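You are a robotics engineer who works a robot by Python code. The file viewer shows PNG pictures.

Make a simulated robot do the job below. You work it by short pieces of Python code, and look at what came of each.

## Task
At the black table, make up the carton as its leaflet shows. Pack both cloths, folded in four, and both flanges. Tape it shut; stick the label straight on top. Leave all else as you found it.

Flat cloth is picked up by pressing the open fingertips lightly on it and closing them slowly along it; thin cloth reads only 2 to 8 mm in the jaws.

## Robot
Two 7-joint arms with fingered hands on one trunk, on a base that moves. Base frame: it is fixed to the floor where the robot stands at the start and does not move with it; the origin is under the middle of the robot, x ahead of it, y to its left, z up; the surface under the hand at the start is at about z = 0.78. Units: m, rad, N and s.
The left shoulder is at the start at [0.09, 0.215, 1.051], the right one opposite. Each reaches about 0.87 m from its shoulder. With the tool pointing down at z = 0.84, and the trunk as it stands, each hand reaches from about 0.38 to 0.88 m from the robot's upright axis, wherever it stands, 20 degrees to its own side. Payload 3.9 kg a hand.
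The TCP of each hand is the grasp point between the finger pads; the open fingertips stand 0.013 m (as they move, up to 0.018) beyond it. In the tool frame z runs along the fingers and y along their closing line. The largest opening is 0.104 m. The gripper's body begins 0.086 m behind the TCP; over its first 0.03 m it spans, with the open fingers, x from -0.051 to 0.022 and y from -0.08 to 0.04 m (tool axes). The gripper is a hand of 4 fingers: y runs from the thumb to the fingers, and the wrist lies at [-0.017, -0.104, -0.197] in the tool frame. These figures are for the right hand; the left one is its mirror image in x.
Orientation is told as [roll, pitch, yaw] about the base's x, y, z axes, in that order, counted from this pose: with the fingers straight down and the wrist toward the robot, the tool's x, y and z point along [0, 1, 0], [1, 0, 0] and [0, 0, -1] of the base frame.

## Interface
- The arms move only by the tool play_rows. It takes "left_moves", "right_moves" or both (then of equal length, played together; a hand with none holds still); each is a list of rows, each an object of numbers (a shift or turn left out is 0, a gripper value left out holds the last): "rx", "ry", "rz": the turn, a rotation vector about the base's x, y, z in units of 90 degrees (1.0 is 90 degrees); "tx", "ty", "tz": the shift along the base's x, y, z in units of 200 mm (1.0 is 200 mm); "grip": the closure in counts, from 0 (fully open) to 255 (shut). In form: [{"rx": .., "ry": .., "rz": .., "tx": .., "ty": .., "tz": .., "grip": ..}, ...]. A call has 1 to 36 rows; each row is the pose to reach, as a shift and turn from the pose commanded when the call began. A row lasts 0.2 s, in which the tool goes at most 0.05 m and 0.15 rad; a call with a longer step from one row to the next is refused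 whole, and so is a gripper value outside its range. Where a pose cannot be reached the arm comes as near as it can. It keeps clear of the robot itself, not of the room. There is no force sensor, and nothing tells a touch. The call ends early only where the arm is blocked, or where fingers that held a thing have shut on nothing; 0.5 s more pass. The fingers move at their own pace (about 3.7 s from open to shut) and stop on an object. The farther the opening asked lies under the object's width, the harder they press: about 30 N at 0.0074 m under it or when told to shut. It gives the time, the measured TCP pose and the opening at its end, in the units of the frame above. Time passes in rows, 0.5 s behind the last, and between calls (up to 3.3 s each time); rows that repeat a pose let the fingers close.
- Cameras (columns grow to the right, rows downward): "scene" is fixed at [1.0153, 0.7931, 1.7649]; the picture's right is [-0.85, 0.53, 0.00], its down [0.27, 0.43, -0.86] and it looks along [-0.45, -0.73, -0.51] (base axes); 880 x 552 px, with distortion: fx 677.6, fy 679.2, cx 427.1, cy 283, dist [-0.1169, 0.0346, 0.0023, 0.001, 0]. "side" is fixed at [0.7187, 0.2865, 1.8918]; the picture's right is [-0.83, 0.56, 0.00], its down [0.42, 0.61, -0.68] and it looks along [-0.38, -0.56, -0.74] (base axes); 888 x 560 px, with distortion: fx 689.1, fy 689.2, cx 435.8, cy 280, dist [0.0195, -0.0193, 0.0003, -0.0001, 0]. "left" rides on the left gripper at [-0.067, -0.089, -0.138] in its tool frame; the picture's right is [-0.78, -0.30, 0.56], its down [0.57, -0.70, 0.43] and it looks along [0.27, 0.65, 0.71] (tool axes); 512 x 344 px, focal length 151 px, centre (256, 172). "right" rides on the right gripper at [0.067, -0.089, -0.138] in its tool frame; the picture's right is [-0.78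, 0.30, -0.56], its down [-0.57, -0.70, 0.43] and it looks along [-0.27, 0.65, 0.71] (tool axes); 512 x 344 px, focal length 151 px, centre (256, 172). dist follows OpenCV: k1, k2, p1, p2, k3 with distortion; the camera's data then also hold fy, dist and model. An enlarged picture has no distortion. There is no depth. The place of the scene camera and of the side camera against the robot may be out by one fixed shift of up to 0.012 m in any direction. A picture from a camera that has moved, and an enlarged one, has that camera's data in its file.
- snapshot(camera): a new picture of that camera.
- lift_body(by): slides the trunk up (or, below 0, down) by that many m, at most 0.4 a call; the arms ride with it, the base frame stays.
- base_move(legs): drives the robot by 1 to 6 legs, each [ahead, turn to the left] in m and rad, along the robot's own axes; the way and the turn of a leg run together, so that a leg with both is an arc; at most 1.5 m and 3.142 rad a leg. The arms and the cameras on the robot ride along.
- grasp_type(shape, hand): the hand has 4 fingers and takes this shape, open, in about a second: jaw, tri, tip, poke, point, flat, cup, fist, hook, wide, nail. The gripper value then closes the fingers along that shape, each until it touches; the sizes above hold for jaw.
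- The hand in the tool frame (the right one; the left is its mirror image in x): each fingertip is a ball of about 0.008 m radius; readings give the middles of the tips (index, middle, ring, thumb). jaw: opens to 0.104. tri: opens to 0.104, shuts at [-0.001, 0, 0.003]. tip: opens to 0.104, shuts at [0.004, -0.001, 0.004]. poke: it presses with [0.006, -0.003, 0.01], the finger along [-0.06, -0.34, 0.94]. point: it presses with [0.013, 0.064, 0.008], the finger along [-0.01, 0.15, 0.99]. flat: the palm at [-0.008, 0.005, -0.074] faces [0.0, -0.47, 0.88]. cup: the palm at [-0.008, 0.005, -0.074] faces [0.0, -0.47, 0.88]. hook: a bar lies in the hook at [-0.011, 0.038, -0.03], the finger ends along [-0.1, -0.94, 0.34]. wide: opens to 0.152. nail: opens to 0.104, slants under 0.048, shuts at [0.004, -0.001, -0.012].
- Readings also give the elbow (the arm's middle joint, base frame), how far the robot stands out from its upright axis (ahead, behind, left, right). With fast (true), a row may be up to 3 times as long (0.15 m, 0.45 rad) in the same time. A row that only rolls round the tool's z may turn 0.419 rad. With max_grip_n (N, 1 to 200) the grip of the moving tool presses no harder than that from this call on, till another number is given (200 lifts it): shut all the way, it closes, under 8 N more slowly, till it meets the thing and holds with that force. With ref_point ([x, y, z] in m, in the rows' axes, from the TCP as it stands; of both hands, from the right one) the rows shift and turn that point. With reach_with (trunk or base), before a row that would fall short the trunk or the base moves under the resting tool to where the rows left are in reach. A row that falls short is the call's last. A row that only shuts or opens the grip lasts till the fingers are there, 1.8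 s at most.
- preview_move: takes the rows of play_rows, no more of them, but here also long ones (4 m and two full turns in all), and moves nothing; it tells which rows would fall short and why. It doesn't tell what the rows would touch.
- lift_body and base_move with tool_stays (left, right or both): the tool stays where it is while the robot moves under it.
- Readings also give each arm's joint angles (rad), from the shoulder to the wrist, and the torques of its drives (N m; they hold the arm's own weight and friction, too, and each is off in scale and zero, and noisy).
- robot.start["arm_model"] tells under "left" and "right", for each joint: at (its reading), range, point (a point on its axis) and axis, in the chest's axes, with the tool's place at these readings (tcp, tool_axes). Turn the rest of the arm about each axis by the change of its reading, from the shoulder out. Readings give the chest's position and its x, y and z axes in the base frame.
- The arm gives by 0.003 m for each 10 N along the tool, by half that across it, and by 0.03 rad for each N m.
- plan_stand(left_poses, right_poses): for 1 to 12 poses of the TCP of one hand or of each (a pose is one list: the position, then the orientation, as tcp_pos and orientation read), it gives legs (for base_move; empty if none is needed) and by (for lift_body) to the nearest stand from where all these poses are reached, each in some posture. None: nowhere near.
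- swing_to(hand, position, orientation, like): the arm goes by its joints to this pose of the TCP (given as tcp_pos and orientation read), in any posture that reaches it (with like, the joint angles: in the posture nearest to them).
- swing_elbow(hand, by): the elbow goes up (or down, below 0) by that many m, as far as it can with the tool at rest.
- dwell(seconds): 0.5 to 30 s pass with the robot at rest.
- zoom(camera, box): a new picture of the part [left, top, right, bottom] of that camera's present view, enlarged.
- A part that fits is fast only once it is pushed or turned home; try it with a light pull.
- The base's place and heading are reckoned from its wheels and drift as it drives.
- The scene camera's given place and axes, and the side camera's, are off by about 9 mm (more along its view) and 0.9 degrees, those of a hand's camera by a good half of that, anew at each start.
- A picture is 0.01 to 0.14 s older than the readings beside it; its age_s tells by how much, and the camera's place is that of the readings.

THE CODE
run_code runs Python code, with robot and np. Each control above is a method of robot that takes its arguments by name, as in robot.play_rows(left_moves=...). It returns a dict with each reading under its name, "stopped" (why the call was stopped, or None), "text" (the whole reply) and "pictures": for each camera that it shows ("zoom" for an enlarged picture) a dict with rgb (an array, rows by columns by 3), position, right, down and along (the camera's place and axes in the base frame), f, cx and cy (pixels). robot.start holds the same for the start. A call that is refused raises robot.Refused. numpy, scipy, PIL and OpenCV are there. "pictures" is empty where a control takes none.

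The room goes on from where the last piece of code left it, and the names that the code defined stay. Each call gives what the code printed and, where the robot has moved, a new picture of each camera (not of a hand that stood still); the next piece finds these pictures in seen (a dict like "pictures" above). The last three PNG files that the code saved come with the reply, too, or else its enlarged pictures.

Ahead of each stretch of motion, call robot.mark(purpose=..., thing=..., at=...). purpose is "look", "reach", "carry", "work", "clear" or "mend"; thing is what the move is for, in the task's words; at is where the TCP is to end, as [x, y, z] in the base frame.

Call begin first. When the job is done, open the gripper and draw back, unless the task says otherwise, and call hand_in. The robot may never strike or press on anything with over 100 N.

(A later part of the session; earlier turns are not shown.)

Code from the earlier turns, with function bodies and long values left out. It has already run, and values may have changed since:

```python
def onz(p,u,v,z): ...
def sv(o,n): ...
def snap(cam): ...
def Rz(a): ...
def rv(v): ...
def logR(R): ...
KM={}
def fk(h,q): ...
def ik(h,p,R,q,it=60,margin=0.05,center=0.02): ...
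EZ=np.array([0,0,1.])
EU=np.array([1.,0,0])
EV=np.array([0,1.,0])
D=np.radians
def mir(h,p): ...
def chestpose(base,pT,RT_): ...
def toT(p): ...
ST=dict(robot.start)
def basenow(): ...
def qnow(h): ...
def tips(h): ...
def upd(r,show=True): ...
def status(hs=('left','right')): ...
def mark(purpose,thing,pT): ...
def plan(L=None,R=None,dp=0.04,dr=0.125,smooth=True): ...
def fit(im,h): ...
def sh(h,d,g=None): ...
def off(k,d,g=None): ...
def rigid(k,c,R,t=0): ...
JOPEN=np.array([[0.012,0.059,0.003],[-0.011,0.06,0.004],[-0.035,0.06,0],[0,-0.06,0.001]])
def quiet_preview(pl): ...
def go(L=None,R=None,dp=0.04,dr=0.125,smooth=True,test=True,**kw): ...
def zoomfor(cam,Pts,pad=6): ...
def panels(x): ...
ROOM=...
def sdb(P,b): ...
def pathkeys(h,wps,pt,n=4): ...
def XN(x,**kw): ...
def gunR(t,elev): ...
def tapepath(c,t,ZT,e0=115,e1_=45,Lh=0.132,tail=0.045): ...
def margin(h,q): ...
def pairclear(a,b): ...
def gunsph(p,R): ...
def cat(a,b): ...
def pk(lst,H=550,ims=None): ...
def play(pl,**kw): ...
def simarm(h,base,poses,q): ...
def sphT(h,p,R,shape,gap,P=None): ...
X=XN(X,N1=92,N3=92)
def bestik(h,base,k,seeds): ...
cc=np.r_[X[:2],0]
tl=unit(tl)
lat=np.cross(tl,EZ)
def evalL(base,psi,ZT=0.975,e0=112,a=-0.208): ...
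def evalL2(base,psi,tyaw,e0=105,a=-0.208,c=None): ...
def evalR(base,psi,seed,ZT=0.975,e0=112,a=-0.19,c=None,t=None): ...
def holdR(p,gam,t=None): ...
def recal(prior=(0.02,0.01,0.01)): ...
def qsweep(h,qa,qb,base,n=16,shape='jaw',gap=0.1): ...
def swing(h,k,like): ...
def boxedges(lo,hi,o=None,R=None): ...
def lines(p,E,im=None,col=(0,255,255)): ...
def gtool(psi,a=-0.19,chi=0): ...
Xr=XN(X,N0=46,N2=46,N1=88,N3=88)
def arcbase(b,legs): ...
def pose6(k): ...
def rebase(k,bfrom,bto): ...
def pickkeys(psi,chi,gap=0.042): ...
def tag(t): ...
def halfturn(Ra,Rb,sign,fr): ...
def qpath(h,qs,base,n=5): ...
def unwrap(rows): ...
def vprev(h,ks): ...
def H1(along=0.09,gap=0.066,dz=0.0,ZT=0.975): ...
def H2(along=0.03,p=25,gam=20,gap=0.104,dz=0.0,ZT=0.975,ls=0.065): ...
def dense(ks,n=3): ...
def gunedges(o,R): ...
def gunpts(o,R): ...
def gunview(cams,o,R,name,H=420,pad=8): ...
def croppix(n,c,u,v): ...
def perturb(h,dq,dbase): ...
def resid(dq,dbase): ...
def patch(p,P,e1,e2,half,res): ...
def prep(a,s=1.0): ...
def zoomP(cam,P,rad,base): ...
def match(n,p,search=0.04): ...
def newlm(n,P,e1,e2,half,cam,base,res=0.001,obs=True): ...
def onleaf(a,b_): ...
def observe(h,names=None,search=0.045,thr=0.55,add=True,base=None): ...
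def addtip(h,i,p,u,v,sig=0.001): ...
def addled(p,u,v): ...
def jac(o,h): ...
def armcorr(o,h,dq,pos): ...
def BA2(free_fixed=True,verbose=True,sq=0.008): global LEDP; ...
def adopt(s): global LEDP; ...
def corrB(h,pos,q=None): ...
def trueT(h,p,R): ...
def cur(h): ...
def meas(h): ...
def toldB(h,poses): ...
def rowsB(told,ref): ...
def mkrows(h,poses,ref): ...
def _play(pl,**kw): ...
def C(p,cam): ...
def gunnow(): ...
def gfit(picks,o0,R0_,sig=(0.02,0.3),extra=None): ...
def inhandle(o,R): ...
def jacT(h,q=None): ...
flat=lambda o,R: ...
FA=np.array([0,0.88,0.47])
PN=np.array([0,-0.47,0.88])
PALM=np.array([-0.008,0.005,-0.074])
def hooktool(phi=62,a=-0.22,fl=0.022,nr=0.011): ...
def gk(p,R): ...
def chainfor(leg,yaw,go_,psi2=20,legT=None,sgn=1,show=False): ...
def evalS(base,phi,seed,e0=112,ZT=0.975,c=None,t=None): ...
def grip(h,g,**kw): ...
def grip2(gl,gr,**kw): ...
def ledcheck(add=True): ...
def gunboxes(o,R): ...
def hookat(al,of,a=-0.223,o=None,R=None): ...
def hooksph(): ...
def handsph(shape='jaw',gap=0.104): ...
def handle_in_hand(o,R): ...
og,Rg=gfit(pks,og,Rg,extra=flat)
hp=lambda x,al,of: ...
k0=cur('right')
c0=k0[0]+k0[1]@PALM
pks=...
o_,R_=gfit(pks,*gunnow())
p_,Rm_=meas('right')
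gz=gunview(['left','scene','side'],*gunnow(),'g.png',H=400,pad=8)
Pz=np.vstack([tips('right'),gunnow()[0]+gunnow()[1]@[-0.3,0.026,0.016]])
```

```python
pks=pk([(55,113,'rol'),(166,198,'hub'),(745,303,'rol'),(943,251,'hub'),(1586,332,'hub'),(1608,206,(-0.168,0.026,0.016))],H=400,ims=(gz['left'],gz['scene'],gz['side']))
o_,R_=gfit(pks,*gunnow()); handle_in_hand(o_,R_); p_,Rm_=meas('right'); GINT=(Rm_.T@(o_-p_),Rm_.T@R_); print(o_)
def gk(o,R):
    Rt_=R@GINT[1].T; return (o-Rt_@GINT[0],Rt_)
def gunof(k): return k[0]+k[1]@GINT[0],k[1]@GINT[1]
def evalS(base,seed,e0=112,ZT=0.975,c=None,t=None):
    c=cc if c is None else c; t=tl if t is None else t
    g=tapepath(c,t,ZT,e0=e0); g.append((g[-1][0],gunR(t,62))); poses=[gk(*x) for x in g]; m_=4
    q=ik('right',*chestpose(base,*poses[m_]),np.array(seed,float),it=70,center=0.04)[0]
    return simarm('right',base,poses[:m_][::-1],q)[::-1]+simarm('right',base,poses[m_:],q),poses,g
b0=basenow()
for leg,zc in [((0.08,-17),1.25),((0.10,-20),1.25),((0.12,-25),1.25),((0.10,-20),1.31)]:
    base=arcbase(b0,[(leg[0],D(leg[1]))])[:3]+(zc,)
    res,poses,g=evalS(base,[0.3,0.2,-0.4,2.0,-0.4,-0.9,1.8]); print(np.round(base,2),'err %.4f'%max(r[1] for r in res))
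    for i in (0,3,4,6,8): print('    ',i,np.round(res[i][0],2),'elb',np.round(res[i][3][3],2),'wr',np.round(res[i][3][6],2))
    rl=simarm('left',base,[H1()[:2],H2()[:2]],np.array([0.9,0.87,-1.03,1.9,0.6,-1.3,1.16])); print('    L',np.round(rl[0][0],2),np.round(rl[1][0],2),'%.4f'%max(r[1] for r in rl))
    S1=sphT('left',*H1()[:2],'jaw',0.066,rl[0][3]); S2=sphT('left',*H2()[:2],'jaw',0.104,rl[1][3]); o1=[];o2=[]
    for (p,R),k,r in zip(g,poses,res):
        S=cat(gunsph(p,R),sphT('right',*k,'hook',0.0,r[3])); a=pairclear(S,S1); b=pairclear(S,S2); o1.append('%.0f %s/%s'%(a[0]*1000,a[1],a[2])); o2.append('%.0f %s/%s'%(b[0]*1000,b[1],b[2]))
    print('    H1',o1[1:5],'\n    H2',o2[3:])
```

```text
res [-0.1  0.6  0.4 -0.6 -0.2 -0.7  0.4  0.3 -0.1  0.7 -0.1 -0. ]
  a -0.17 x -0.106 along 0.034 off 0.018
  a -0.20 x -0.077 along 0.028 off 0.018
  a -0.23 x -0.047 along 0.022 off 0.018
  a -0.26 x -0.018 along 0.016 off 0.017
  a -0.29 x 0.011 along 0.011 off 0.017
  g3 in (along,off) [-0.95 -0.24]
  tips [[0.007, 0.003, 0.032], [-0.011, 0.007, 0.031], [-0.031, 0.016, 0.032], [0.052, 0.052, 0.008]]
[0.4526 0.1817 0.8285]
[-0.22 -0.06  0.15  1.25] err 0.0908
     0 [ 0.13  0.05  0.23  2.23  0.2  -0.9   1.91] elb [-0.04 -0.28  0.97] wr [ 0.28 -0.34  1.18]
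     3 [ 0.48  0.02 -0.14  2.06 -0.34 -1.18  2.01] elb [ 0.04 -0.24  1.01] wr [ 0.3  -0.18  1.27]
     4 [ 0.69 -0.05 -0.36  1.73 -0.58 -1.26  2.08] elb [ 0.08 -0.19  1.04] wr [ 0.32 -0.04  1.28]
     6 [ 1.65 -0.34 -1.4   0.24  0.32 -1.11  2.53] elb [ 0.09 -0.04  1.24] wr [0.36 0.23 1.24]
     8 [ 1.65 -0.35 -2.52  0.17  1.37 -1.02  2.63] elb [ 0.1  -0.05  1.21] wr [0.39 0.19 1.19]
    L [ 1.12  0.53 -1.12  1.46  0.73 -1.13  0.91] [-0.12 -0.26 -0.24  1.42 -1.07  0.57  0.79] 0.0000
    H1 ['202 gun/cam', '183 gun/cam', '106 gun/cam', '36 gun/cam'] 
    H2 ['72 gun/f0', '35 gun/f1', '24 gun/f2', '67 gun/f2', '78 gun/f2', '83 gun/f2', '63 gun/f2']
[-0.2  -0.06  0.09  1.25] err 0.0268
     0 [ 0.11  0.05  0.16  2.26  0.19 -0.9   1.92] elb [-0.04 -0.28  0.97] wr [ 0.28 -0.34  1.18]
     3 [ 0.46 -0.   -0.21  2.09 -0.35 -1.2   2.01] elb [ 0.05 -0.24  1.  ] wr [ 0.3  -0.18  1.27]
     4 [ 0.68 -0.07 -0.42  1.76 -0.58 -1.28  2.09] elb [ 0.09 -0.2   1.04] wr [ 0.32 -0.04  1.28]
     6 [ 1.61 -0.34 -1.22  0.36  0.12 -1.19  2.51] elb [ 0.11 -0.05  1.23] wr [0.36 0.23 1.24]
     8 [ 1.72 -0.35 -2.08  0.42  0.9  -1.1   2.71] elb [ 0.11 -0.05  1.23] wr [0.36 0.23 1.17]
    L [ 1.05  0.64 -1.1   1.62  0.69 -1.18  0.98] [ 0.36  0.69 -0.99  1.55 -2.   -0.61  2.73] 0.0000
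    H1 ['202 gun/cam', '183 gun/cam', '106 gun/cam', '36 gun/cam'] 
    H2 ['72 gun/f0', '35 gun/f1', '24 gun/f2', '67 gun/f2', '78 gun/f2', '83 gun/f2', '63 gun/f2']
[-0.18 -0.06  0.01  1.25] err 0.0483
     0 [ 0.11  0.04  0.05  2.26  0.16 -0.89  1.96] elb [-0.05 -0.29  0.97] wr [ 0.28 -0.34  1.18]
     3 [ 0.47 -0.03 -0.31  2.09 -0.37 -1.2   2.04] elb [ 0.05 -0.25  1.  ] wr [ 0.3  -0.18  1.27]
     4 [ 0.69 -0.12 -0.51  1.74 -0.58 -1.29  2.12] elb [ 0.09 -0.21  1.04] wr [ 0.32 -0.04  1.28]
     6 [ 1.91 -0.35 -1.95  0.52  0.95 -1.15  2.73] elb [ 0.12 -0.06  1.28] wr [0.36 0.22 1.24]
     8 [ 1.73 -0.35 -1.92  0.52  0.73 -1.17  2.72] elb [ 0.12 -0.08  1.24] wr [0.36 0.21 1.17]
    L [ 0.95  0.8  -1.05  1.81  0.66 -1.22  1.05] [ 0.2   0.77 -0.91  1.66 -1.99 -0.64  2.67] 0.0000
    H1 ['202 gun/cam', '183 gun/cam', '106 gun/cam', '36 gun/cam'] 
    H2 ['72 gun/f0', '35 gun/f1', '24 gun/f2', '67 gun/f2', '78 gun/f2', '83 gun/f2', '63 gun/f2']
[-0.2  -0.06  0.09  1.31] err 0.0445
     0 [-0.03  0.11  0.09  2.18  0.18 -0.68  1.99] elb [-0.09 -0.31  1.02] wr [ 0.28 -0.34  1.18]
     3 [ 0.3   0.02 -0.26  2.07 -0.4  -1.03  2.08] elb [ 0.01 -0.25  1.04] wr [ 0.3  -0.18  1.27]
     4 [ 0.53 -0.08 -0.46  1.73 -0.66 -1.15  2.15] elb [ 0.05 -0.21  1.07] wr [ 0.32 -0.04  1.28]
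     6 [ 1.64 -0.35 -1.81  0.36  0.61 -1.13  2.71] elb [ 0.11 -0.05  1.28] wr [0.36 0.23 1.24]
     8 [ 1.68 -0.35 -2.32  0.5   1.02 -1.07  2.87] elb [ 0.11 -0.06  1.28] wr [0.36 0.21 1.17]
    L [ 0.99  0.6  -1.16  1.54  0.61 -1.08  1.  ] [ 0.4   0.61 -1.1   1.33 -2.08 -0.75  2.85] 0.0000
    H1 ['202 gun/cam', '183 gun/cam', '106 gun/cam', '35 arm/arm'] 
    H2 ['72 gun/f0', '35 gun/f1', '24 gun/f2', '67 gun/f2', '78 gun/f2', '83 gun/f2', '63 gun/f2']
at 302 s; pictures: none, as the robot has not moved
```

```python
def ypr(yaw,pitch,roll=0): return Rz(D(yaw))@rv(EV*D(pitch))@rv(EU*D(roll))
o0,R0g=gunof(cur('right')); from scipy.spatial.transform import Rotation as Ro
y0,p0,r0=Ro.from_matrix(R0g).as_euler('ZYX',degrees=True); print(y0,p0,r0)
legs=[[0.175,D(3)],[0,D(-19)]]; bT=arcbase(b0,legs); print(np.round(bT,3))
res,tp,gp=evalS(bT,[0.3,0.2,-0.4,2.0,-0.4,-0.9,1.8]); print('err',max(r[1] for r in res))
for i in (0,3,4,6,8): print('    ',i,np.round(res[i][0],2))
GC=np.array([-0.26,0.026,0])
def gpose(c,yaw,pitch,roll=0): R=ypr(yaw,pitch,roll); return gk(np.array(c)-R@GC,R)
yT=np.degrees(np.arctan2(tl[1],tl[0]))+90; yE=yT+np.degrees(b0[2]-bT[2]); c0=o0+R0g@GC; print(c0,yT,yE)
cE=rebase((gp[0][0]+gunR(tl,100)@GC+EZ*0.14-tl*0.02,np.eye(3)),bT,b0)[0]; print(cE)
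WP=[(c0+[0,0,0.06],y0+3,p0+1,r0),(c0+[0,-0.02,0.16],y0+20,p0+6,r0),((0.22,-0.03,1.12),90,30,-8),((0.26,-0.05,1.22),125,48,-4),((0.30,-0.08,1.29),160,70,0),(cE,yE,88,0)]
ksT=[gpose(*w) for w in WP]; print(vprev('right',ksT))
for x in simarm('right',b0,dense([cur('right')]+ksT,2),qnow('right')): print('   ',np.round(x[0],2),'%.4f'%x[1])
print(vprev('right',ksT+[rebase(k,bT,b0) for k in [off(tp[0],-tl*0.02)]+tp]))
```

```text
35.982842189330114 11.530377997425164 -14.184159537485526
[-0.138 -0.005  0.163  1.251]
err 0.014461909364280164
     0 [ 0.33 -0.35  0.73  2.46  0.43 -1.28  1.34]
     3 [ 0.27  0.04 -0.1   2.41 -0.26 -1.3   1.89]
     4 [ 0.46 -0.01 -0.4   2.12 -0.59 -1.39  1.95]
     6 [ 0.99 -0.24 -0.67  1.14 -0.71 -1.47  2.12]
     8 [ 1.03 -0.27 -0.8   0.9  -0.66 -1.41  2.27]
[0.2309 0.0521 0.875 ] 171.6215595265009 187.6215595265009
[ 0.3145 -0.2187  1.3215]
every row is in reach
    [ 1.38  0.6  -1.81  1.64  1.25 -1.4  -0.35] 0.0000
    [ 1.42  0.65 -1.78  1.7   1.28 -1.44 -0.37] 0.0000
    [ 1.46  0.7  -1.75  1.76  1.32 -1.48 -0.41] 0.0000
    [ 1.55  0.79 -1.73  1.88  1.37 -1.52 -0.56] 0.0000
    [ 1.63  0.89 -1.7   1.97  1.42 -1.56 -0.73] 0.0000
    [ 1.71  1.02 -1.69  2.11  1.47 -1.59 -1.04] 0.0000
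    [ 1.79  1.17 -1.67  2.22  1.53 -1.63 -1.38] 0.0000
    [ 1.88  1.2  -1.68  2.21  1.5  -1.71 -1.73] 0.0000
    [ 1.97  1.25 -1.7   2.21  1.43 -1.74 -2.11] 0.0000
    [ 2.01  1.37 -1.75  2.31  1.18 -1.7  -2.39] 0.0000
    [ 2.03  1.52 -1.8   2.38  0.92 -1.56 -2.71] 0.0000
    [ 2.58  1.88 -2.52  2.46  0.57 -1.18 -2.95] 0.0164
    [ 0.99  2.46 -1.13  2.46  0.13 -0.38 -2.62] 0.0001
right hand would fall short: row 14, 15, 16 (row 14: the arm would meet the robot's body; short by 0.012 m and 0.017 rad; another posture of the arm reaches the last pose; with reach_with the robot looks for a place from which the rows are in reach)
at 302 s; pictures: scene, side
```

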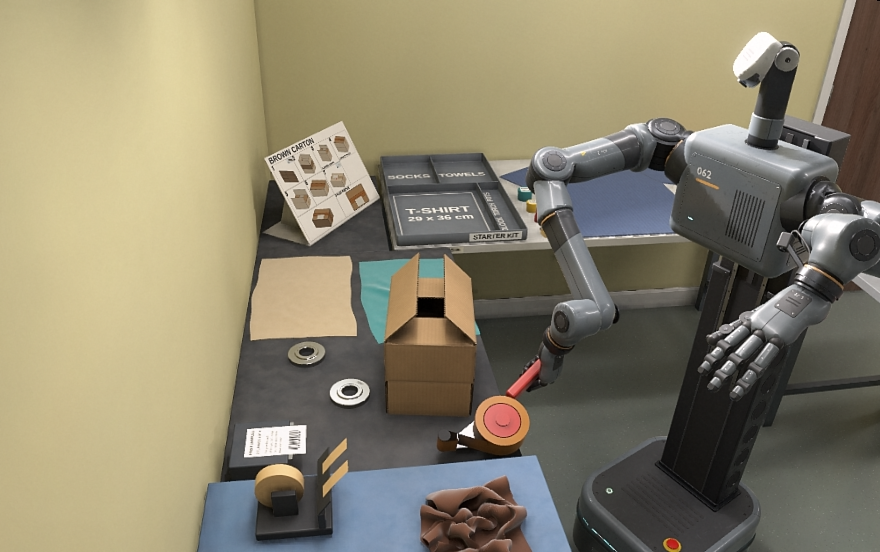

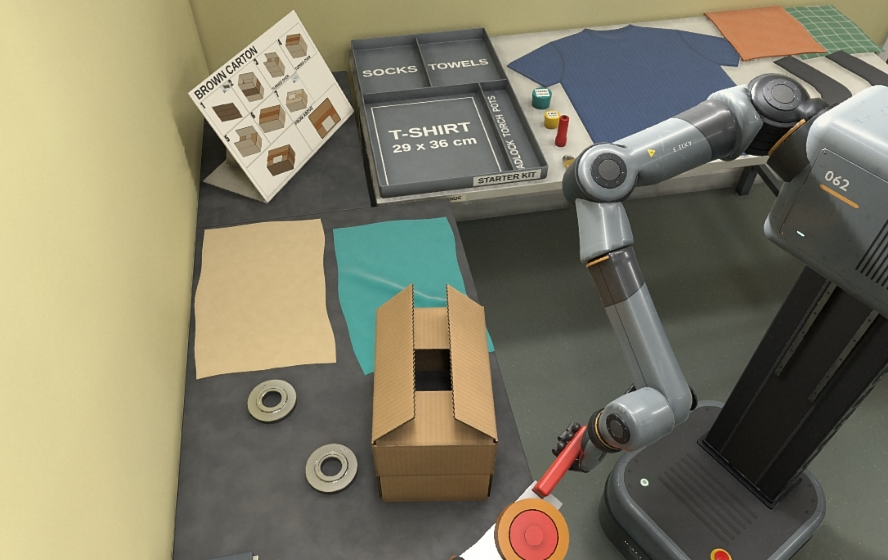

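```python
def turnCW(cE,yE):
    return [gpose(*w) for w in [(c0+[0,0,0.08],y0,p0,r0),(c0+[0,-0.01,0.21],y0-3,p0,r0),((0.25,0.0,1.17),y0-28,14,-10),((0.27,-0.03,1.22),-35,25,-4),((0.29,-0.05,1.27),-75,42,0),((0.31,-0.07,1.31),-115,62,0),((0.32,-0.08,1.33),-150,80,0),(cE,yE-360,89,0)]]
ksT=turnCW((0.33,-0.1,1.33),185); print(vprev('right',ksT))
for x in simarm('right',b0,dense([cur('right')]+ksT,1),qnow('right')): print('   ',np.round(x[0],2),'%.4f'%x[1])
def stroke(ZT=0.975,e0=106,c=None,t=None):
    c=cc if c is None else c; t=tl if t is None else t
    g=tapepath(c,t,ZT,e0=e0); return [gk(g[0][0]-t*0.02+EZ*0.14,g[0][1]),gk(g[0][0]-t*0.02,g[0][1])]+[gk(*x) for x in g]+[gk(g[-1][0],gunR(t,62))]
for u_ in (-0.2,-0.15):
    for v_ in (0.0,0.07):
        for hd in (3,13):
            bT=(u_,v_,D(hd),1.251); t=vprev('right',ksT+[rebase(k,bT,b0) for k in stroke()])
            rl=simarm('left',bT,[H1()[:2],H2(gam=30)[:2]],np.array([0.9,0.87,-1.03,1.9,0.6,-1.3,1.16]))
            print(u_,v_,hd,'OK' if t[0]=='e' else t[29:130],'| L',np.round(rl[0][0],1),np.round(rl[1][0],1),'%.3f'%max(r[1] for r in rl))
```

```text
right hand would fall short: row 8 (row 8: joint 7 at its end (1 is at the shoulder); short by 0.025 m and 0.367 rad; another posture of the arm reaches the last pose; with reach_with the robot looks for a place from which the rows are in reach)
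    [ 1.38  0.6  -1.81  1.64  1.25 -1.4  -0.35] 0.0000
    [ 1.49  0.72 -1.73  1.79  1.35 -1.51 -0.36] 0.0000
    [ 1.69  0.88 -1.6   1.91  1.58 -1.68 -0.38] 0.0000
    [ 1.79  1.03 -1.52  1.81  1.89 -1.82 -0.17] 0.0000
    [ 1.81  1.17 -1.48  1.6   2.26 -1.81  0.32] 0.0000
    [ 1.8   1.44 -1.42  1.65  2.48 -1.5   0.8 ] 0.0000
    [ 1.8   1.8  -1.42  2.01  2.35 -0.89  1.34] 0.0000
    [ 1.65  1.96 -1.47  2.4   0.95 -0.53  2.76] 0.0000
    [ 2.67  2.04 -2.52  2.43  0.58 -0.91  2.95] 0.0345
-0.2 0.0 3 row 8, 9, 10, 11, 12, 13, 14, 15, 16, 17, 18, 19, 20 (row 8: joint 7 at its end (1 is at the shoulder | L [ 1.1  0.6 -1.1  1.6  0.7 -1.2  1.1] [-0.1 -0.2 -0.3  1.5 -1.1  0.6  0.9] 0.000
-0.2 0.0 13 row 8, 9, 10, 11, 12, 13, 14, 15, 16, 17, 18, 19, 20 (row 8: joint 7 at its end (1 is at the shoulder | L [ 1.2  0.3 -1.2  1.3  0.7 -1.2  1. ] [-0.  -0.2 -0.4  1.3 -1.   0.6  0.8] 0.000
-0.2 0.07 3 row 8, 9, 10, 11, 12, 13, 14, 15, 16, 17, 18, 19, 20 (row 8: joint 7 at its end (1 is at the shoulder | L [ 1.2  0.4 -1.2  1.4  0.6 -1.2  1.1] [ 0.6  0.5 -1.2  1.4 -1.9 -0.6  2.7] 0.000
-0.2 0.07 13 row 8, 9, 10, 11, 12, 13, 14, 15, 16, 17, 18, 19, 20 (row 8: joint 7 at its end (1 is at the shoulder | L [ 1.3  0.1 -1.2  1.2  0.7 -1.1  1. ] [ 0.7  0.3 -1.3  1.2 -2.  -0.6  2.8] 0.000
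-0.15 0.0 3 row 8, 9, 10, 11, 12, 13, 14, 15, 16, 17, 18, 19, 20 (row 8: joint 7 at its end (1 is at the shoulder | L [ 1.   0.6 -1.1  1.8  0.6 -1.3  1.1] [ 0.4  0.7 -1.1  1.6 -2.  -0.6  2.8] 0.000
-0.15 0.0 13 row 8, 9, 10, 11, 12, 13, 14, 15, 16, 17, 18, 19, 20 (row 8: joint 7 at its end (1 is at the shoulder | L [ 1.1  0.4 -1.2  1.6  0.6 -1.3  1.1] [-0.2 -0.2 -0.5  1.5 -1.1  0.6  0.9] 0.000
-0.15 0.07 3 row 8, 9, 10, 11, 12, 13, 14, 15, 16, 17, 18, 19, 20 (row 8: joint 7 at its end (1 is at the shoulder | L [ 1.1  0.4 -1.2  1.6  0.6 -1.3  1.2] [ 0.5  0.6 -1.3  1.5 -1.8 -0.7  2.6] 0.000
-0.15 0.07 13 row 8, 9, 10, 11, 12, 13, 14, 15, 16, 17, 18, 19, 20 (row 8: joint 7 at its end (1 is at the shoulder | L [ 1.2  0.2 -1.2  1.4  0.6 -1.3  1.1] [ 0.6  0.4 -1.3  1.4 -1.9 -0.6  2.7] 0.000
at 302 s; pictures: scene, side
```

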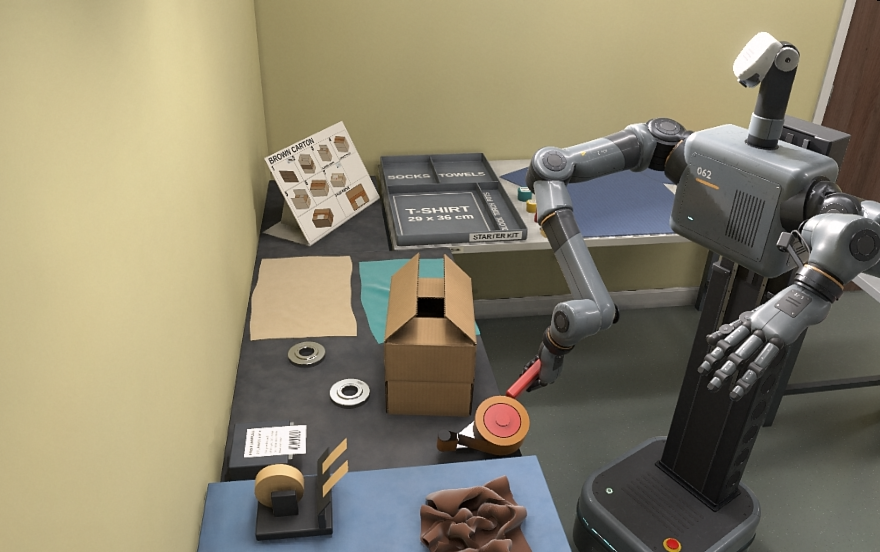

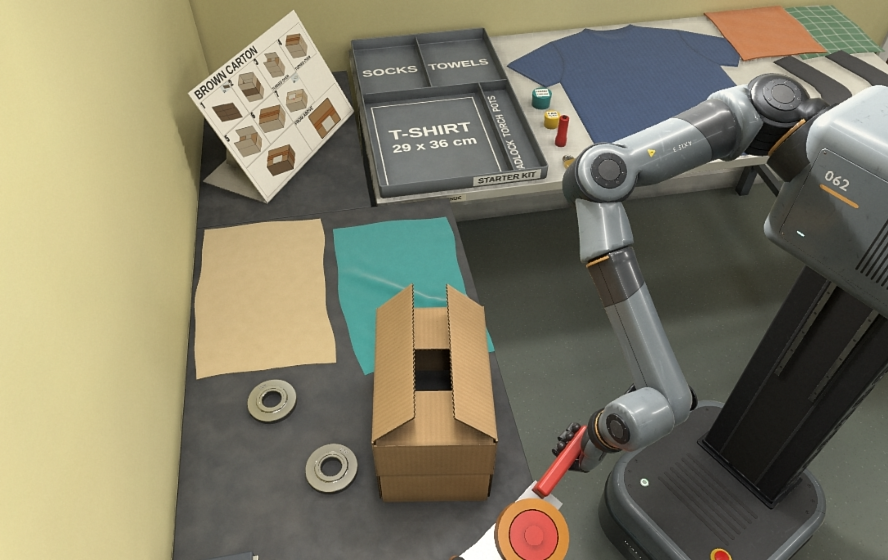

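```python
WP=[(c0+[0,0,0.06],y0+3,p0+1,r0),(c0+[0,-0.02,0.16],y0+20,p0+6,r0),((0.23,-0.03,1.12),90,30,-8),((0.28,-0.05,1.22),125,48,-4),((0.33,-0.08,1.29),160,70,0),((0.36,-0.16,1.33),185,88,0)]
ksT=[gpose(*w) for w in WP]
def strokeX(ZT=0.975,e0=106):
    s=stroke(ZT,e0); g=tapepath(cc,tl,ZT,e0=e0); e=g[-1][0]
    return s+[gk(e+tl*0.025-EZ*0.02,gunR(tl,38)),gk(e+tl*0.06,gunR(tl,70))]
for u_ in (-0.2,-0.15):
    for v_ in (0.0,0.07):
        for hd in (3,13):
          for zc in (1.2,1.28):
            bT=(u_,v_,D(hd),zc); t=vprev('right',ksT+[rebase(k,bT,b0) for k in strokeX()])
            print(u_,v_,hd,zc,'OK' if t[0]=='e' else t[29:150])
```

```text
-0.2 0.0 3 1.2 row 6, 15, 16, 17, 18, 19, 20 (row 6: joint 7 at its end (1 is at the shoulder); short by 0.018 m and 0.122 rad; another 
-0.2 0.0 3 1.28 row 6, 15, 16, 17, 18, 19, 20 (row 6: joint 7 at its end (1 is at the shoulder); short by 0.018 m and 0.122 rad; another 
-0.2 0.0 13 1.2 row 6, 15, 16, 17, 18, 19, 20 (row 6: joint 7 at its end (1 is at the shoulder); short by 0.018 m and 0.122 rad; another 
-0.2 0.0 13 1.28 row 6, 15, 16, 17, 19, 20 (row 6: joint 7 at its end (1 is at the shoulder); short by 0.018 m and 0.122 rad; another post
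-0.2 0.07 3 1.2 row 6, 15, 16, 17, 18, 19, 20 (row 6: joint 7 at its end (1 is at the shoulder); short by 0.018 m and 0.122 rad; another 
-0.2 0.07 3 1.28 row 6, 16, 17, 19, 20 (row 6: joint 7 at its end (1 is at the shoulder); short by 0.018 m and 0.122 rad; another posture 
-0.2 0.07 13 1.2 row 6, 16, 17, 19, 20 (row 6: joint 7 at its end (1 is at the shoulder); short by 0.018 m and 0.122 rad; another posture 
-0.2 0.07 13 1.28 row 6, 19 (row 6: joint 7 at its end (1 is at the shoulder); short by 0.018 m and 0.122 rad; another posture of the arm r
-0.15 0.0 3 1.2 row 6, 15, 16, 17, 18, 19, 20 (row 6: joint 7 at its end (1 is at the shoulder); short by 0.018 m and 0.122 rad; another 
-0.15 0.0 3 1.28 row 6, 15, 16, 17, 18, 19, 20 (row 6: joint 7 at its end (1 is at the shoulder); short by 0.018 m and 0.122 rad; another 
-0.15 0.0 13 1.2 row 6, 15, 16, 17, 19, 20 (row 6: joint 7 at its end (1 is at the shoulder); short by 0.018 m and 0.122 rad; another post
-0.15 0.0 13 1.28 row 6, 16, 17, 19, 20 (row 6: joint 7 at its end (1 is at the shoulder); short by 0.018 m and 0.122 rad; another posture 
-0.15 0.07 3 1.2 row 6, 15, 16, 17, 18, 19, 20 (row 6: joint 7 at its end (1 is at the shoulder); short by 0.018 m and 0.122 rad; another 
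-0.15 0.07 3 1.28 row 6, 16, 17, 19, 20 (row 6: joint 7 at its end (1 is at the shoulder); short by 0.018 m and 0.122 rad; another posture 
-0.15 0.07 13 1.2 row 6, 7, 8, 14, 15, 16, 17, 18, 19, 20 (row 6: joint 7 at its end (1 is at the shoulder); short by 0.018 m and 0.122 rad
-0.15 0.07 13 1.28 row 6, 7, 8, 19 (row 6: joint 7 at its end (1 is at the shoulder); short by 0.018 m and 0.122 rad; another posture of the
at 302 s; pictures: scene, side
```

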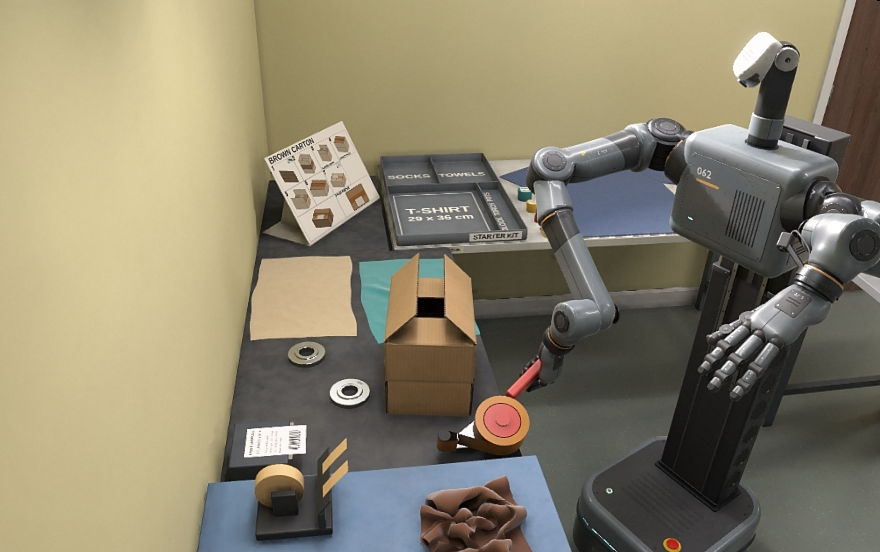

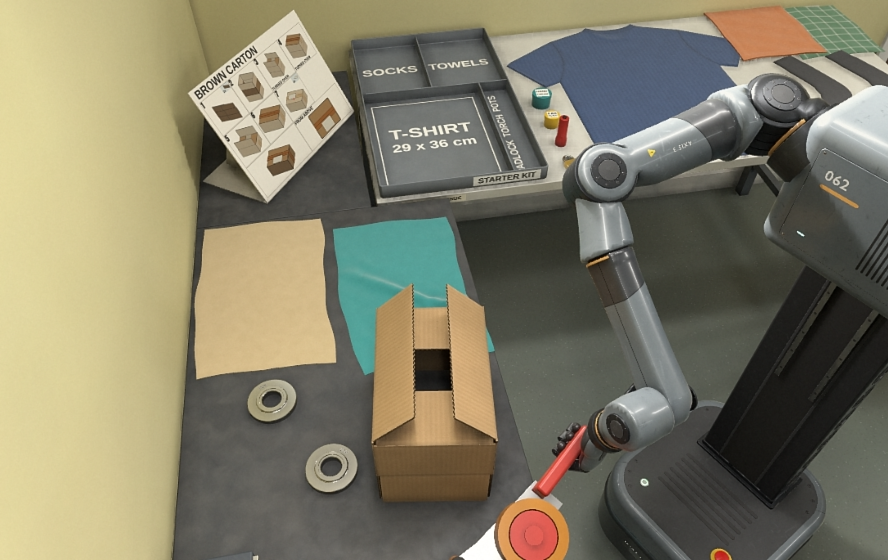

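```python
def elbowto(h,base,k,q,z):
    pc,Rc=chestpose(base,*k[:2]); q=np.array(q,float); lim=KM[h]['lim']
    for i in range(300):
        p_,R_,P,A=fk(h,q); dz=z-(P[3][2]+base[3])
        if abs(dz)<0.003: break
        J=np.vstack([np.cross(A,p_-P).T,A.T]); n=np.linalg.svd(J)[2][-1]; g=sum(n[j]*np.cross(A[j],P[3]-P[j])[2] for j in range(3))
        qn=ik(h,pc,Rc,q+n*0.03*np.sign(g*dz),it=6,center=0)[0]
        if margin(h,qn)<0.06 or abs(g)<1e-3: break
        q=qn
    return q,fk(h,q)[2][3][2]+base[3]
ksT=turnCW((0.33,-0.1,1.33),185)
rs=simarm('right',b0,ksT,qnow('right'))
for i in (4,5,6):
    print(i,np.round(rs[i][0],2),'elbow',np.round(rs[i][3][3],2))
    q,z=elbowto('right',b0,ksT[i],rs[i][0],1.08); print('   ->',np.round(q,2),'%.2f'%z,[np.round(x[0],2).tolist() for x in simarm('right',b0,ksT[i+1:],q)])
pl=plan(R=pathkeys('right',[(k[0],k[1]) for k in ksT[:7]],np.zeros(3)),dp=0.03,dr=0.09); print(len(pl['right']),quiet_preview(pl)[:100])
rr=simarm('right',b0,[k[:2] for k in pl['right']],qnow('right'))
for i,(k,r) in enumerate(zip(pl['right'],rr)):
    S=cat(gunsph(*gunof(k)),sphT('right',k[0],k[1],'hook',0,r[3])); ds=[((sdb(S[0],b)-S[1]).min(),b[0]) for b in ROOM+panels(Xr)]; g=k[1].T@(-EZ)
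    if i%3==0: print(i,'%.0f %s'%(min(ds)[0]*1000,min(ds)[1]),'grav x,along,off',np.round([g[0],g@FA,g@PN],2),end=' | ')
```

```text
4 [ 1.8   1.44 -1.43  1.65  2.48 -1.5   0.8 ] elbow [ 0.11 -0.39  1.39]
   -> [ 1.01  1.04 -0.25  1.68  1.97 -1.94  1.14] 1.23 [[0.65, 1.26, 0.03, 2.01, 1.81, -1.35, 1.63], [0.38, 1.39, 0.03, 2.33, 0.99, -0.99, 2.43], [0.52, 1.3, -0.24, 2.37, 0.36, -1.3, 2.82]]
5 [ 1.81  1.8  -1.43  2.01  2.35 -0.89  1.34] elbow [ 0.04 -0.46  1.38]
   -> [ 0.78  0.58  0.3   2.02  1.31 -1.95  1.62] 1.11 [[0.59, 0.58, 0.14, 2.31, 0.67, -1.58, 1.98], [0.55, 0.59, -0.08, 2.32, 0.06, -1.53, 2.24]]
6 [ 1.66  1.96 -1.48  2.4   0.95 -0.53  2.76] elbow [ 0.   -0.49  1.36]
   -> [ 2.64  1.97 -2.49  2.37  0.89 -0.56  2.72] 1.35 [[2.67, 2.04, -2.52, 2.43, 0.58, -0.91, 2.95]]
48 every row is in reach
right fingertips at the last pose, as now bent (base frame): [[0.264, -0.187, 
0 16 table grav x,along,off [ 0.  1. -0.] | 3 41 W3 grav x,along,off [ 0.  1. -0.] | 6 48 W0 grav x,along,off [ 0.  1. -0.] | 9 30 N0 grav x,along,off [-0.02  1.    0.03] | 12 45 N0 grav x,along,off [-0.05  0.99  0.07] | 15 51 N0 grav x,along,off [-0.1   0.99  0.12] | 18 51 N2 grav x,along,off [-0.16  0.97  0.15] | 21 48 N2 grav x,along,off [-0.23  0.96  0.16] | 24 50 N0 grav x,along,off [-0.32  0.92  0.19] | 27 65 N0 grav x,along,off [-0.42  0.88  0.2 ] | 30 85 N0 grav x,along,off [-0.51  0.84  0.19] | 33 96 N0 grav x,along,off [-0.61  0.77  0.19] | 36 105 N0 grav x,along,off [-0.7   0.69  0.17] | 39 113 N0 grav x,along,off [-0.78  0.61  0.12] | 42 117 N0 grav x,along,off [-0.85  0.51  0.12] | 45 110 N0 grav x,along,off [-0.91  0.41  0.08] |
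at 302 s; pictures: scene, side
```

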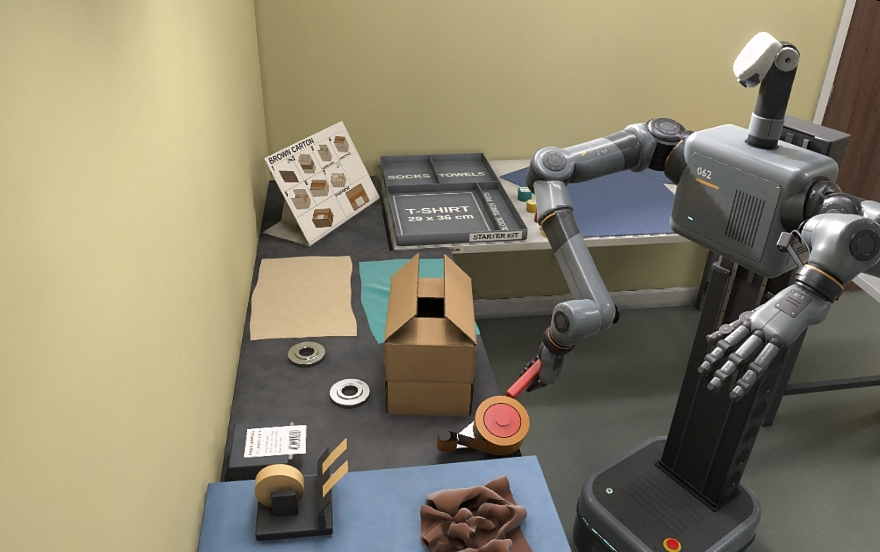

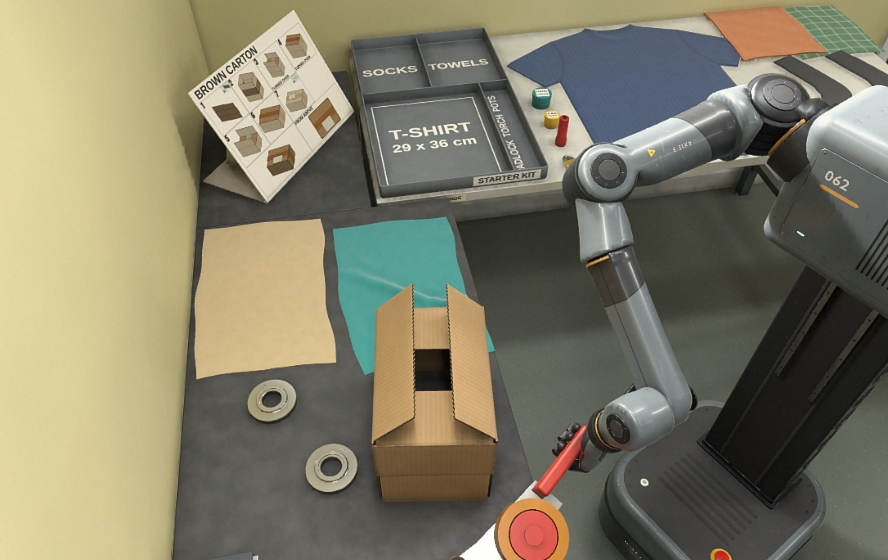

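```python
pl=plan(R=pathkeys('right',[(k[0],k[1]) for k in ksT[:6]],np.zeros(3)),dp=0.028,dr=0.1); n=len(pl['right']); print(n)
mark('carry','tape gun',ksT[5][0]); f0=np.array(ST['right_fingertips'])
play({'right':pl['right'][:4]}); df=np.abs(np.array(ST['right_fingertips'])-f0).max(); print(ST['right_fingertips'],df)
if df<0.005:
    play({'right':pl['right'][4:]}); print(ST['right_fingertips'])
status(['right']); observe('right')
gz=gunview(['scene','side','left'],*gunnow(),'g.png',H=400,pad=8)
```

```text
37
[[0.0071, -0.0076, -0.0441], [-0.011, -0.0036, -0.0429], [-0.0306, 0.0038, -0.0382], [0.052, 0.0467, -0.0422]] 0.0
[[0.0071, -0.0086, -0.045], [-0.0113, -0.0044, -0.0429], [-0.0293, 0.0025, -0.0377], [0.052, 0.0467, -0.0422]]
t 310.6 base [-0.294 -0.085  0.442  1.251]
right tcp [ 0.2828 -0.0219  1.3093] err [-0.3 -0.   0.2] mm [ 0.1 -0.3 -0.2] gap 0.008 q [ 1.78  1.81 -1.39  2.01  2.34 -0.89  1.35] tau [13.44, 0.79, 11.87, -3.47, -0.82, 1.23, -0.05]
right b1 0.79 (1,-2) | b2 0.90 (3,-4) | f2 0.77 (2,-2) | lab 0.86 (6,-2)
at 311 s; pictures: scene, right, side, g.png
```

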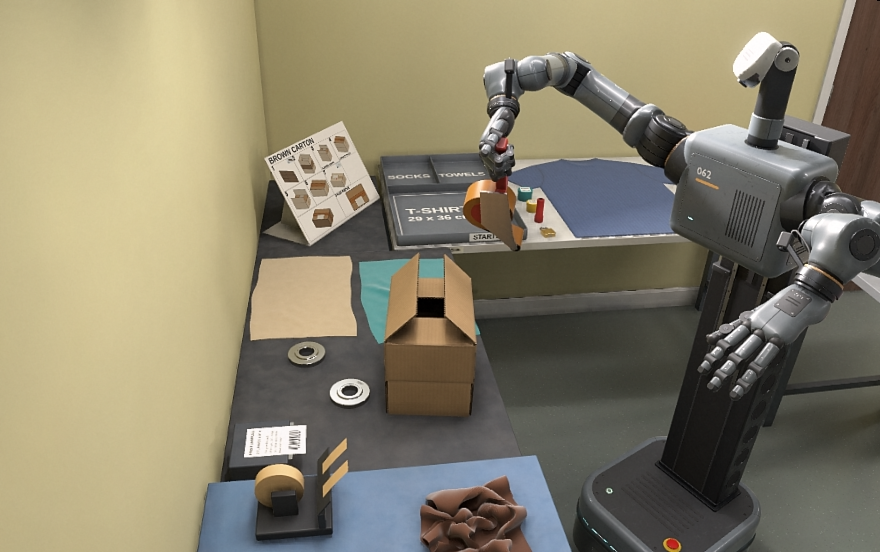

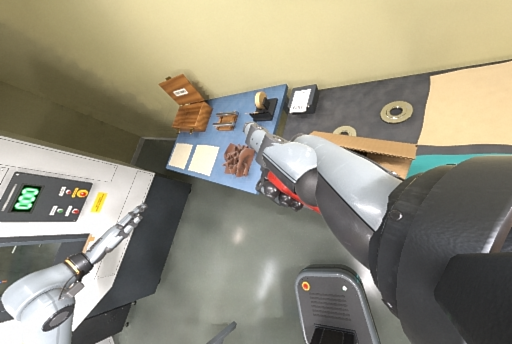

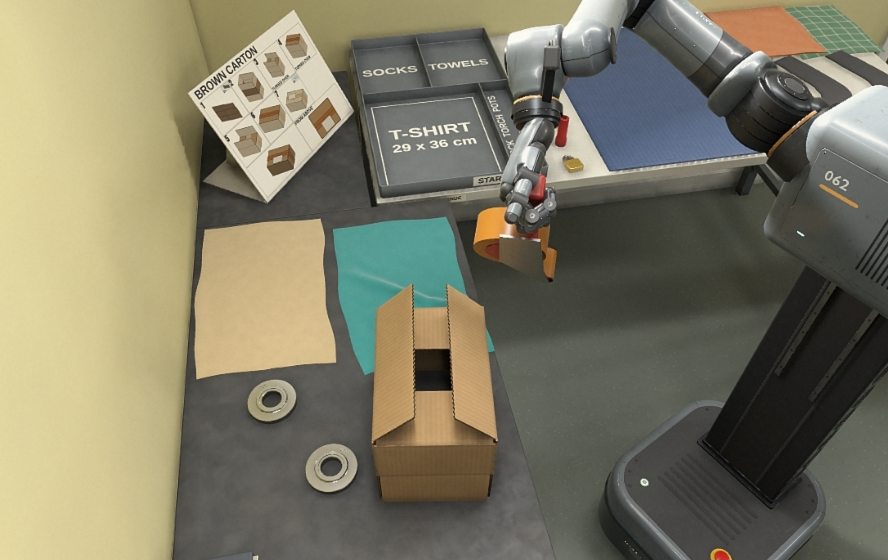

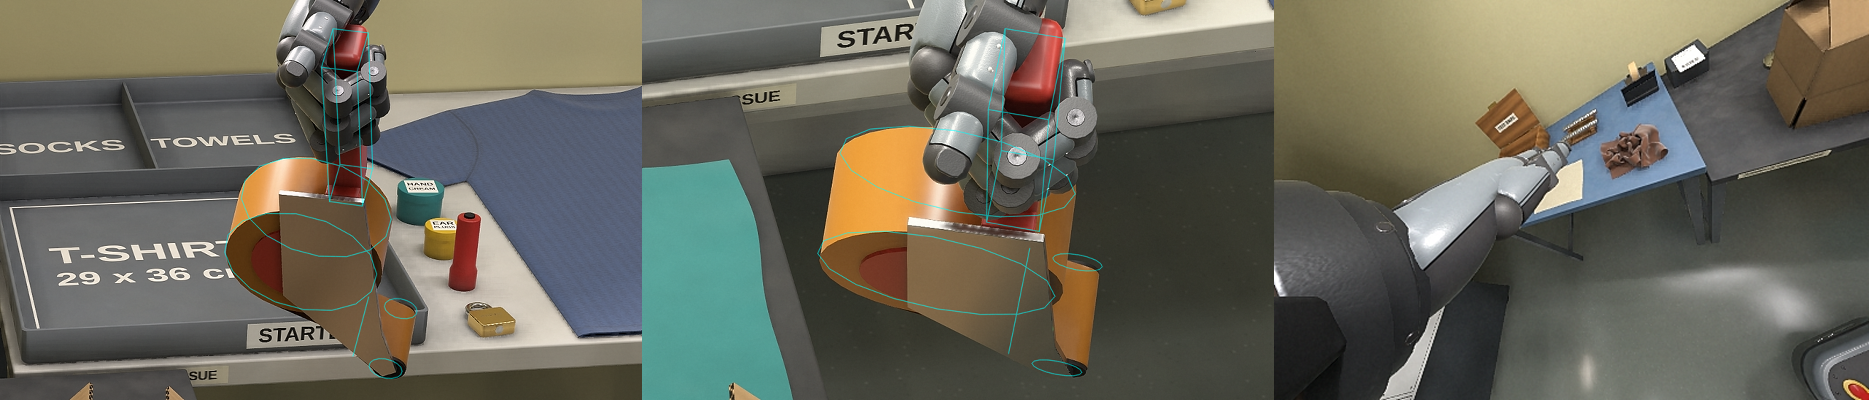

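```python
upd(robot.swing_elbow(hand='right',by=-0.25)); status(['right']); print(ST['right_fingertips'],ST['right_elbow'] if 'right_elbow' in ST else [k for k in ST if 'elbow' in k])
b0=basenow(); rest=[gpose((0.33,-0.08,1.32),-150,80,0),gpose((0.35,-0.12,1.33),-175,89,0)]
for u_,v_ in ((-0.2,-0.04),(-0.17,-0.025),(-0.2,0.02),(-0.16,0.02),(-0.19,0.07)):
    for hd in (3,13):
        for zc in (1.2,1.28):
            bT=(u_,v_,D(hd),zc); t=vprev('right',rest+[rebase(k,bT,b0) for k in strokeX()])
            print(u_,v_,hd,zc,'OK' if t[0]=='e' else t[29:140])
```

```text
t 313.7 base [-0.294 -0.083  0.442  1.251]
right tcp [ 0.2843 -0.0218  1.3114] err [ 0.1  1.7 -0.4] mm [0.3 0.1 0.1] gap 0.0077 q [ 0.71  0.81  0.22  2.01  1.49 -1.74  1.66] tau [16.57, 8.3, 6.75, 2.6, -0.37, 1.14, -0.14]
[[0.0071, -0.0086, -0.045], [-0.0113, -0.0044, -0.0429], [-0.0293, 0.0025, -0.0377], [0.052, 0.0467, -0.0422]] [-0.0181, -0.365, 1.1369]
-0.2 -0.04 3 1.2 row 11, 12, 13, 14, 15, 16 (row 11: the arm would meet the robot's body; short by 0.012 m and 0.017 rad; anothe
-0.2 -0.04 3 1.28 row 11, 12, 13, 14, 15, 16 (row 11: the arm would meet the robot's body; short by 0.012 m and 0.017 rad; anothe
-0.2 -0.04 13 1.2 row 15, 16 (row 15: the arm is stretched; short by 0.046 m and 0.14 rad; another posture of the arm reaches the
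-0.2 -0.04 13 1.28 row 15, 16 (row 15: the arm is stretched; short by 0.058 m and 0.175 rad; another posture of the arm reaches th
-0.17 -0.025 3 1.2 row 12, 13, 15, 16 (row 12: the arm would meet the robot's body; short by 0.019 m and 0.035 rad; another postur
-0.17 -0.025 3 1.28 row 12, 13, 15, 16 (row 12: the arm would meet the robot's body; short by 0.021 m and 0.052 rad; another postur
-0.17 -0.025 13 1.2 row 15 (row 15: the arm would meet the robot's body; short by 0.018 m and 0.052 rad; another posture of the arm
-0.17 -0.025 13 1.28 row 15 (row 15: the arm would meet the robot's body; short by 0.031 m and 0.087 rad; another posture of the arm
-0.2 0.02 3 1.2 row 15, 16 (row 15: the arm would meet the robot's body; short by 0.045 m and 0.122 rad; another posture of the
-0.2 0.02 3 1.28 row 15, 16 (row 15: the arm would meet the robot's body; short by 0.056 m and 0.157 rad; another posture of the
-0.2 0.02 13 1.2 OK
-0.2 0.02 13 1.28 row 15 (row 15: the arm is stretched; short by 0.012 m and 0.035 rad; another posture of the arm reaches the la
-0.16 0.02 3 1.2 row 15 (row 15: the arm would meet the robot's body; short by 0.025 m and 0.07 rad; another posture of the arm 
-0.16 0.02 3 1.28 row 15, 16 (row 15: the arm would meet the robot's body; short by 0.035 m and 0.105 rad; another posture of the
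-0.16 0.02 13 1.2 OK
-0.16 0.02 13 1.28 OK
-0.19 0.07 3 1.2 OK
-0.19 0.07 3 1.28 row 15 (row 15: the arm would meet the robot's body; short by 0.012 m and 0.035 rad; another posture of the arm
-0.19 0.07 13 1.2 OK
-0.19 0.07 13 1.28 OK
at 314 s; pictures: scene, side
```

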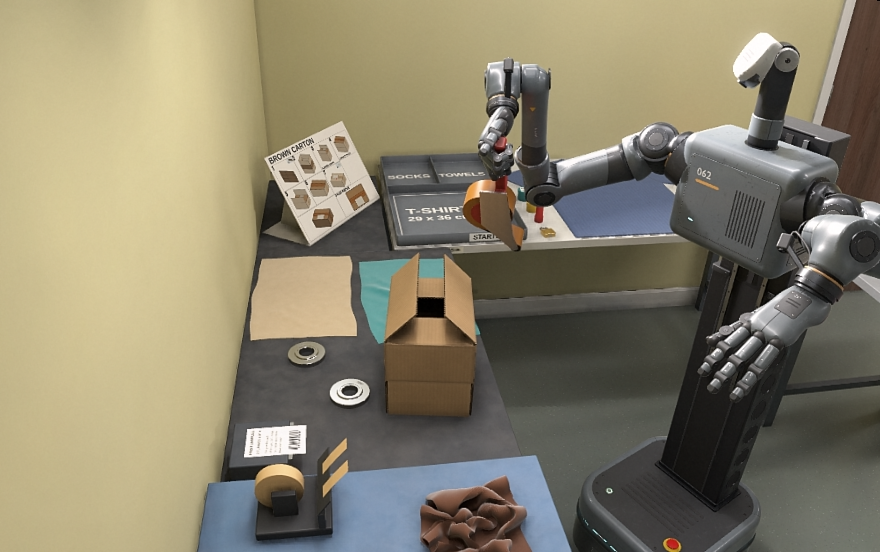

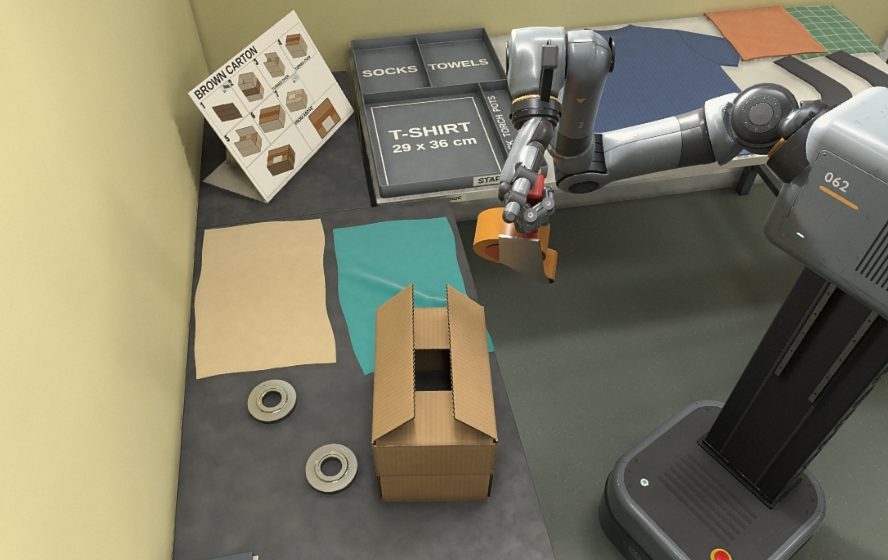

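```python
pR=snap('right'); print('machine',[np.round(onz(pR,*uv,0.0),2) for uv in ((157,293),(190,185))])
print(ST['stands out'],toT(ST['left_elbow']))
for bT in [(-0.165,0.02,D(13),1.251),(-0.17,0.035,D(10),1.251),(-0.16,0.03,D(8),1.251)]:
    t=vprev('right',rest+[rebase(k,bT,b0) for k in strokeX()]); print(np.round(bT,2),'OK' if t[0]=='e' else t[29:140])
    for gam in (20,35,50):
        ch=[off(H1(),[0,0,0.1]),H1(),off(H1(),[0,0,0.05]),off(H2(gam=gam),[-0.02,0.02,0.05]),H2(gam=gam)]
        t=vprev('left',[rebase(k,bT,b0) for k in ch]); S2=sphT('left',*H2(gam=gam)[:2],'jaw',0.104)
        print('   L',gam,'OK' if t[0]=='e' else t[28:140],[(b[0],S2[2][int((sdb(S2[0],b)-S2[1]).argmin())],round((sdb(S2[0],b)-S2[1]).min()*1000)) for b in panels(XN(X,N0=90,N2=90)) if (sdb(S2[0],b)-S2[1]).min()<0.02 and b[0][0]!='N'], np.round((mir('left',JOPEN)@H2(gam=gam)[1].T+H2(gam=gam)[0]-cc)@np.c_[lat,tl,EZ],3).tolist() if bT[2]>0.2 else '')
```

```text
machine [array([-1.43,  2.07,  0.  ]), array([0.17, 2.16, 0.  ])]
[0.66, 0.24, 0.58, 0.49] [-0.3924  0.4309  1.265 ]
[-0.16  0.02  0.23  1.25] OK
   L 20 OK [('W0', 'f0', 7), ('F0', 'th', 18)] [[-0.074, 0.009, 0.983], [-0.065, 0.03, 0.983], [-0.06, 0.054, 0.985], [-0.119, 0.038, 0.876]]
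   L 35 OK [('W0', 'f0', 7), ('F0', 'th', 15)] [[-0.079, 0.012, 0.983], [-0.065, 0.03, 0.983], [-0.054, 0.052, 0.985], [-0.115, 0.052, 0.876]]
   L 50 OK [('W0', 'f0', 5), ('F0', 'th', 8), ('W3', 'f2', 15)] [[-0.083, 0.016, 0.983], [-0.065, 0.03, 0.983], [-0.049, 0.048, 0.985], [-0.108, 0.064, 0.876]]
[-0.17  0.04  0.17  1.25] OK
   L 20 OK [('W0', 'f0', 7), ('F0', 'th', 18)] 
   L 35 OK [('W0', 'f0', 7), ('F0', 'th', 15)] 
   L 50 OK [('W0', 'f0', 5), ('F0', 'th', 8), ('W3', 'f2', 15)] 
[-0.16  0.03  0.14  1.25] OK
   L 20 OK [('W0', 'f0', 7), ('F0', 'th', 18)] 
   L 35 OK [('W0', 'f0', 7), ('F0', 'th', 15)] 
   L 50 OK [('W0', 'f0', 5), ('F0', 'th', 8), ('W3', 'f2', 15)]
at 314 s; pictures: scene, side
```

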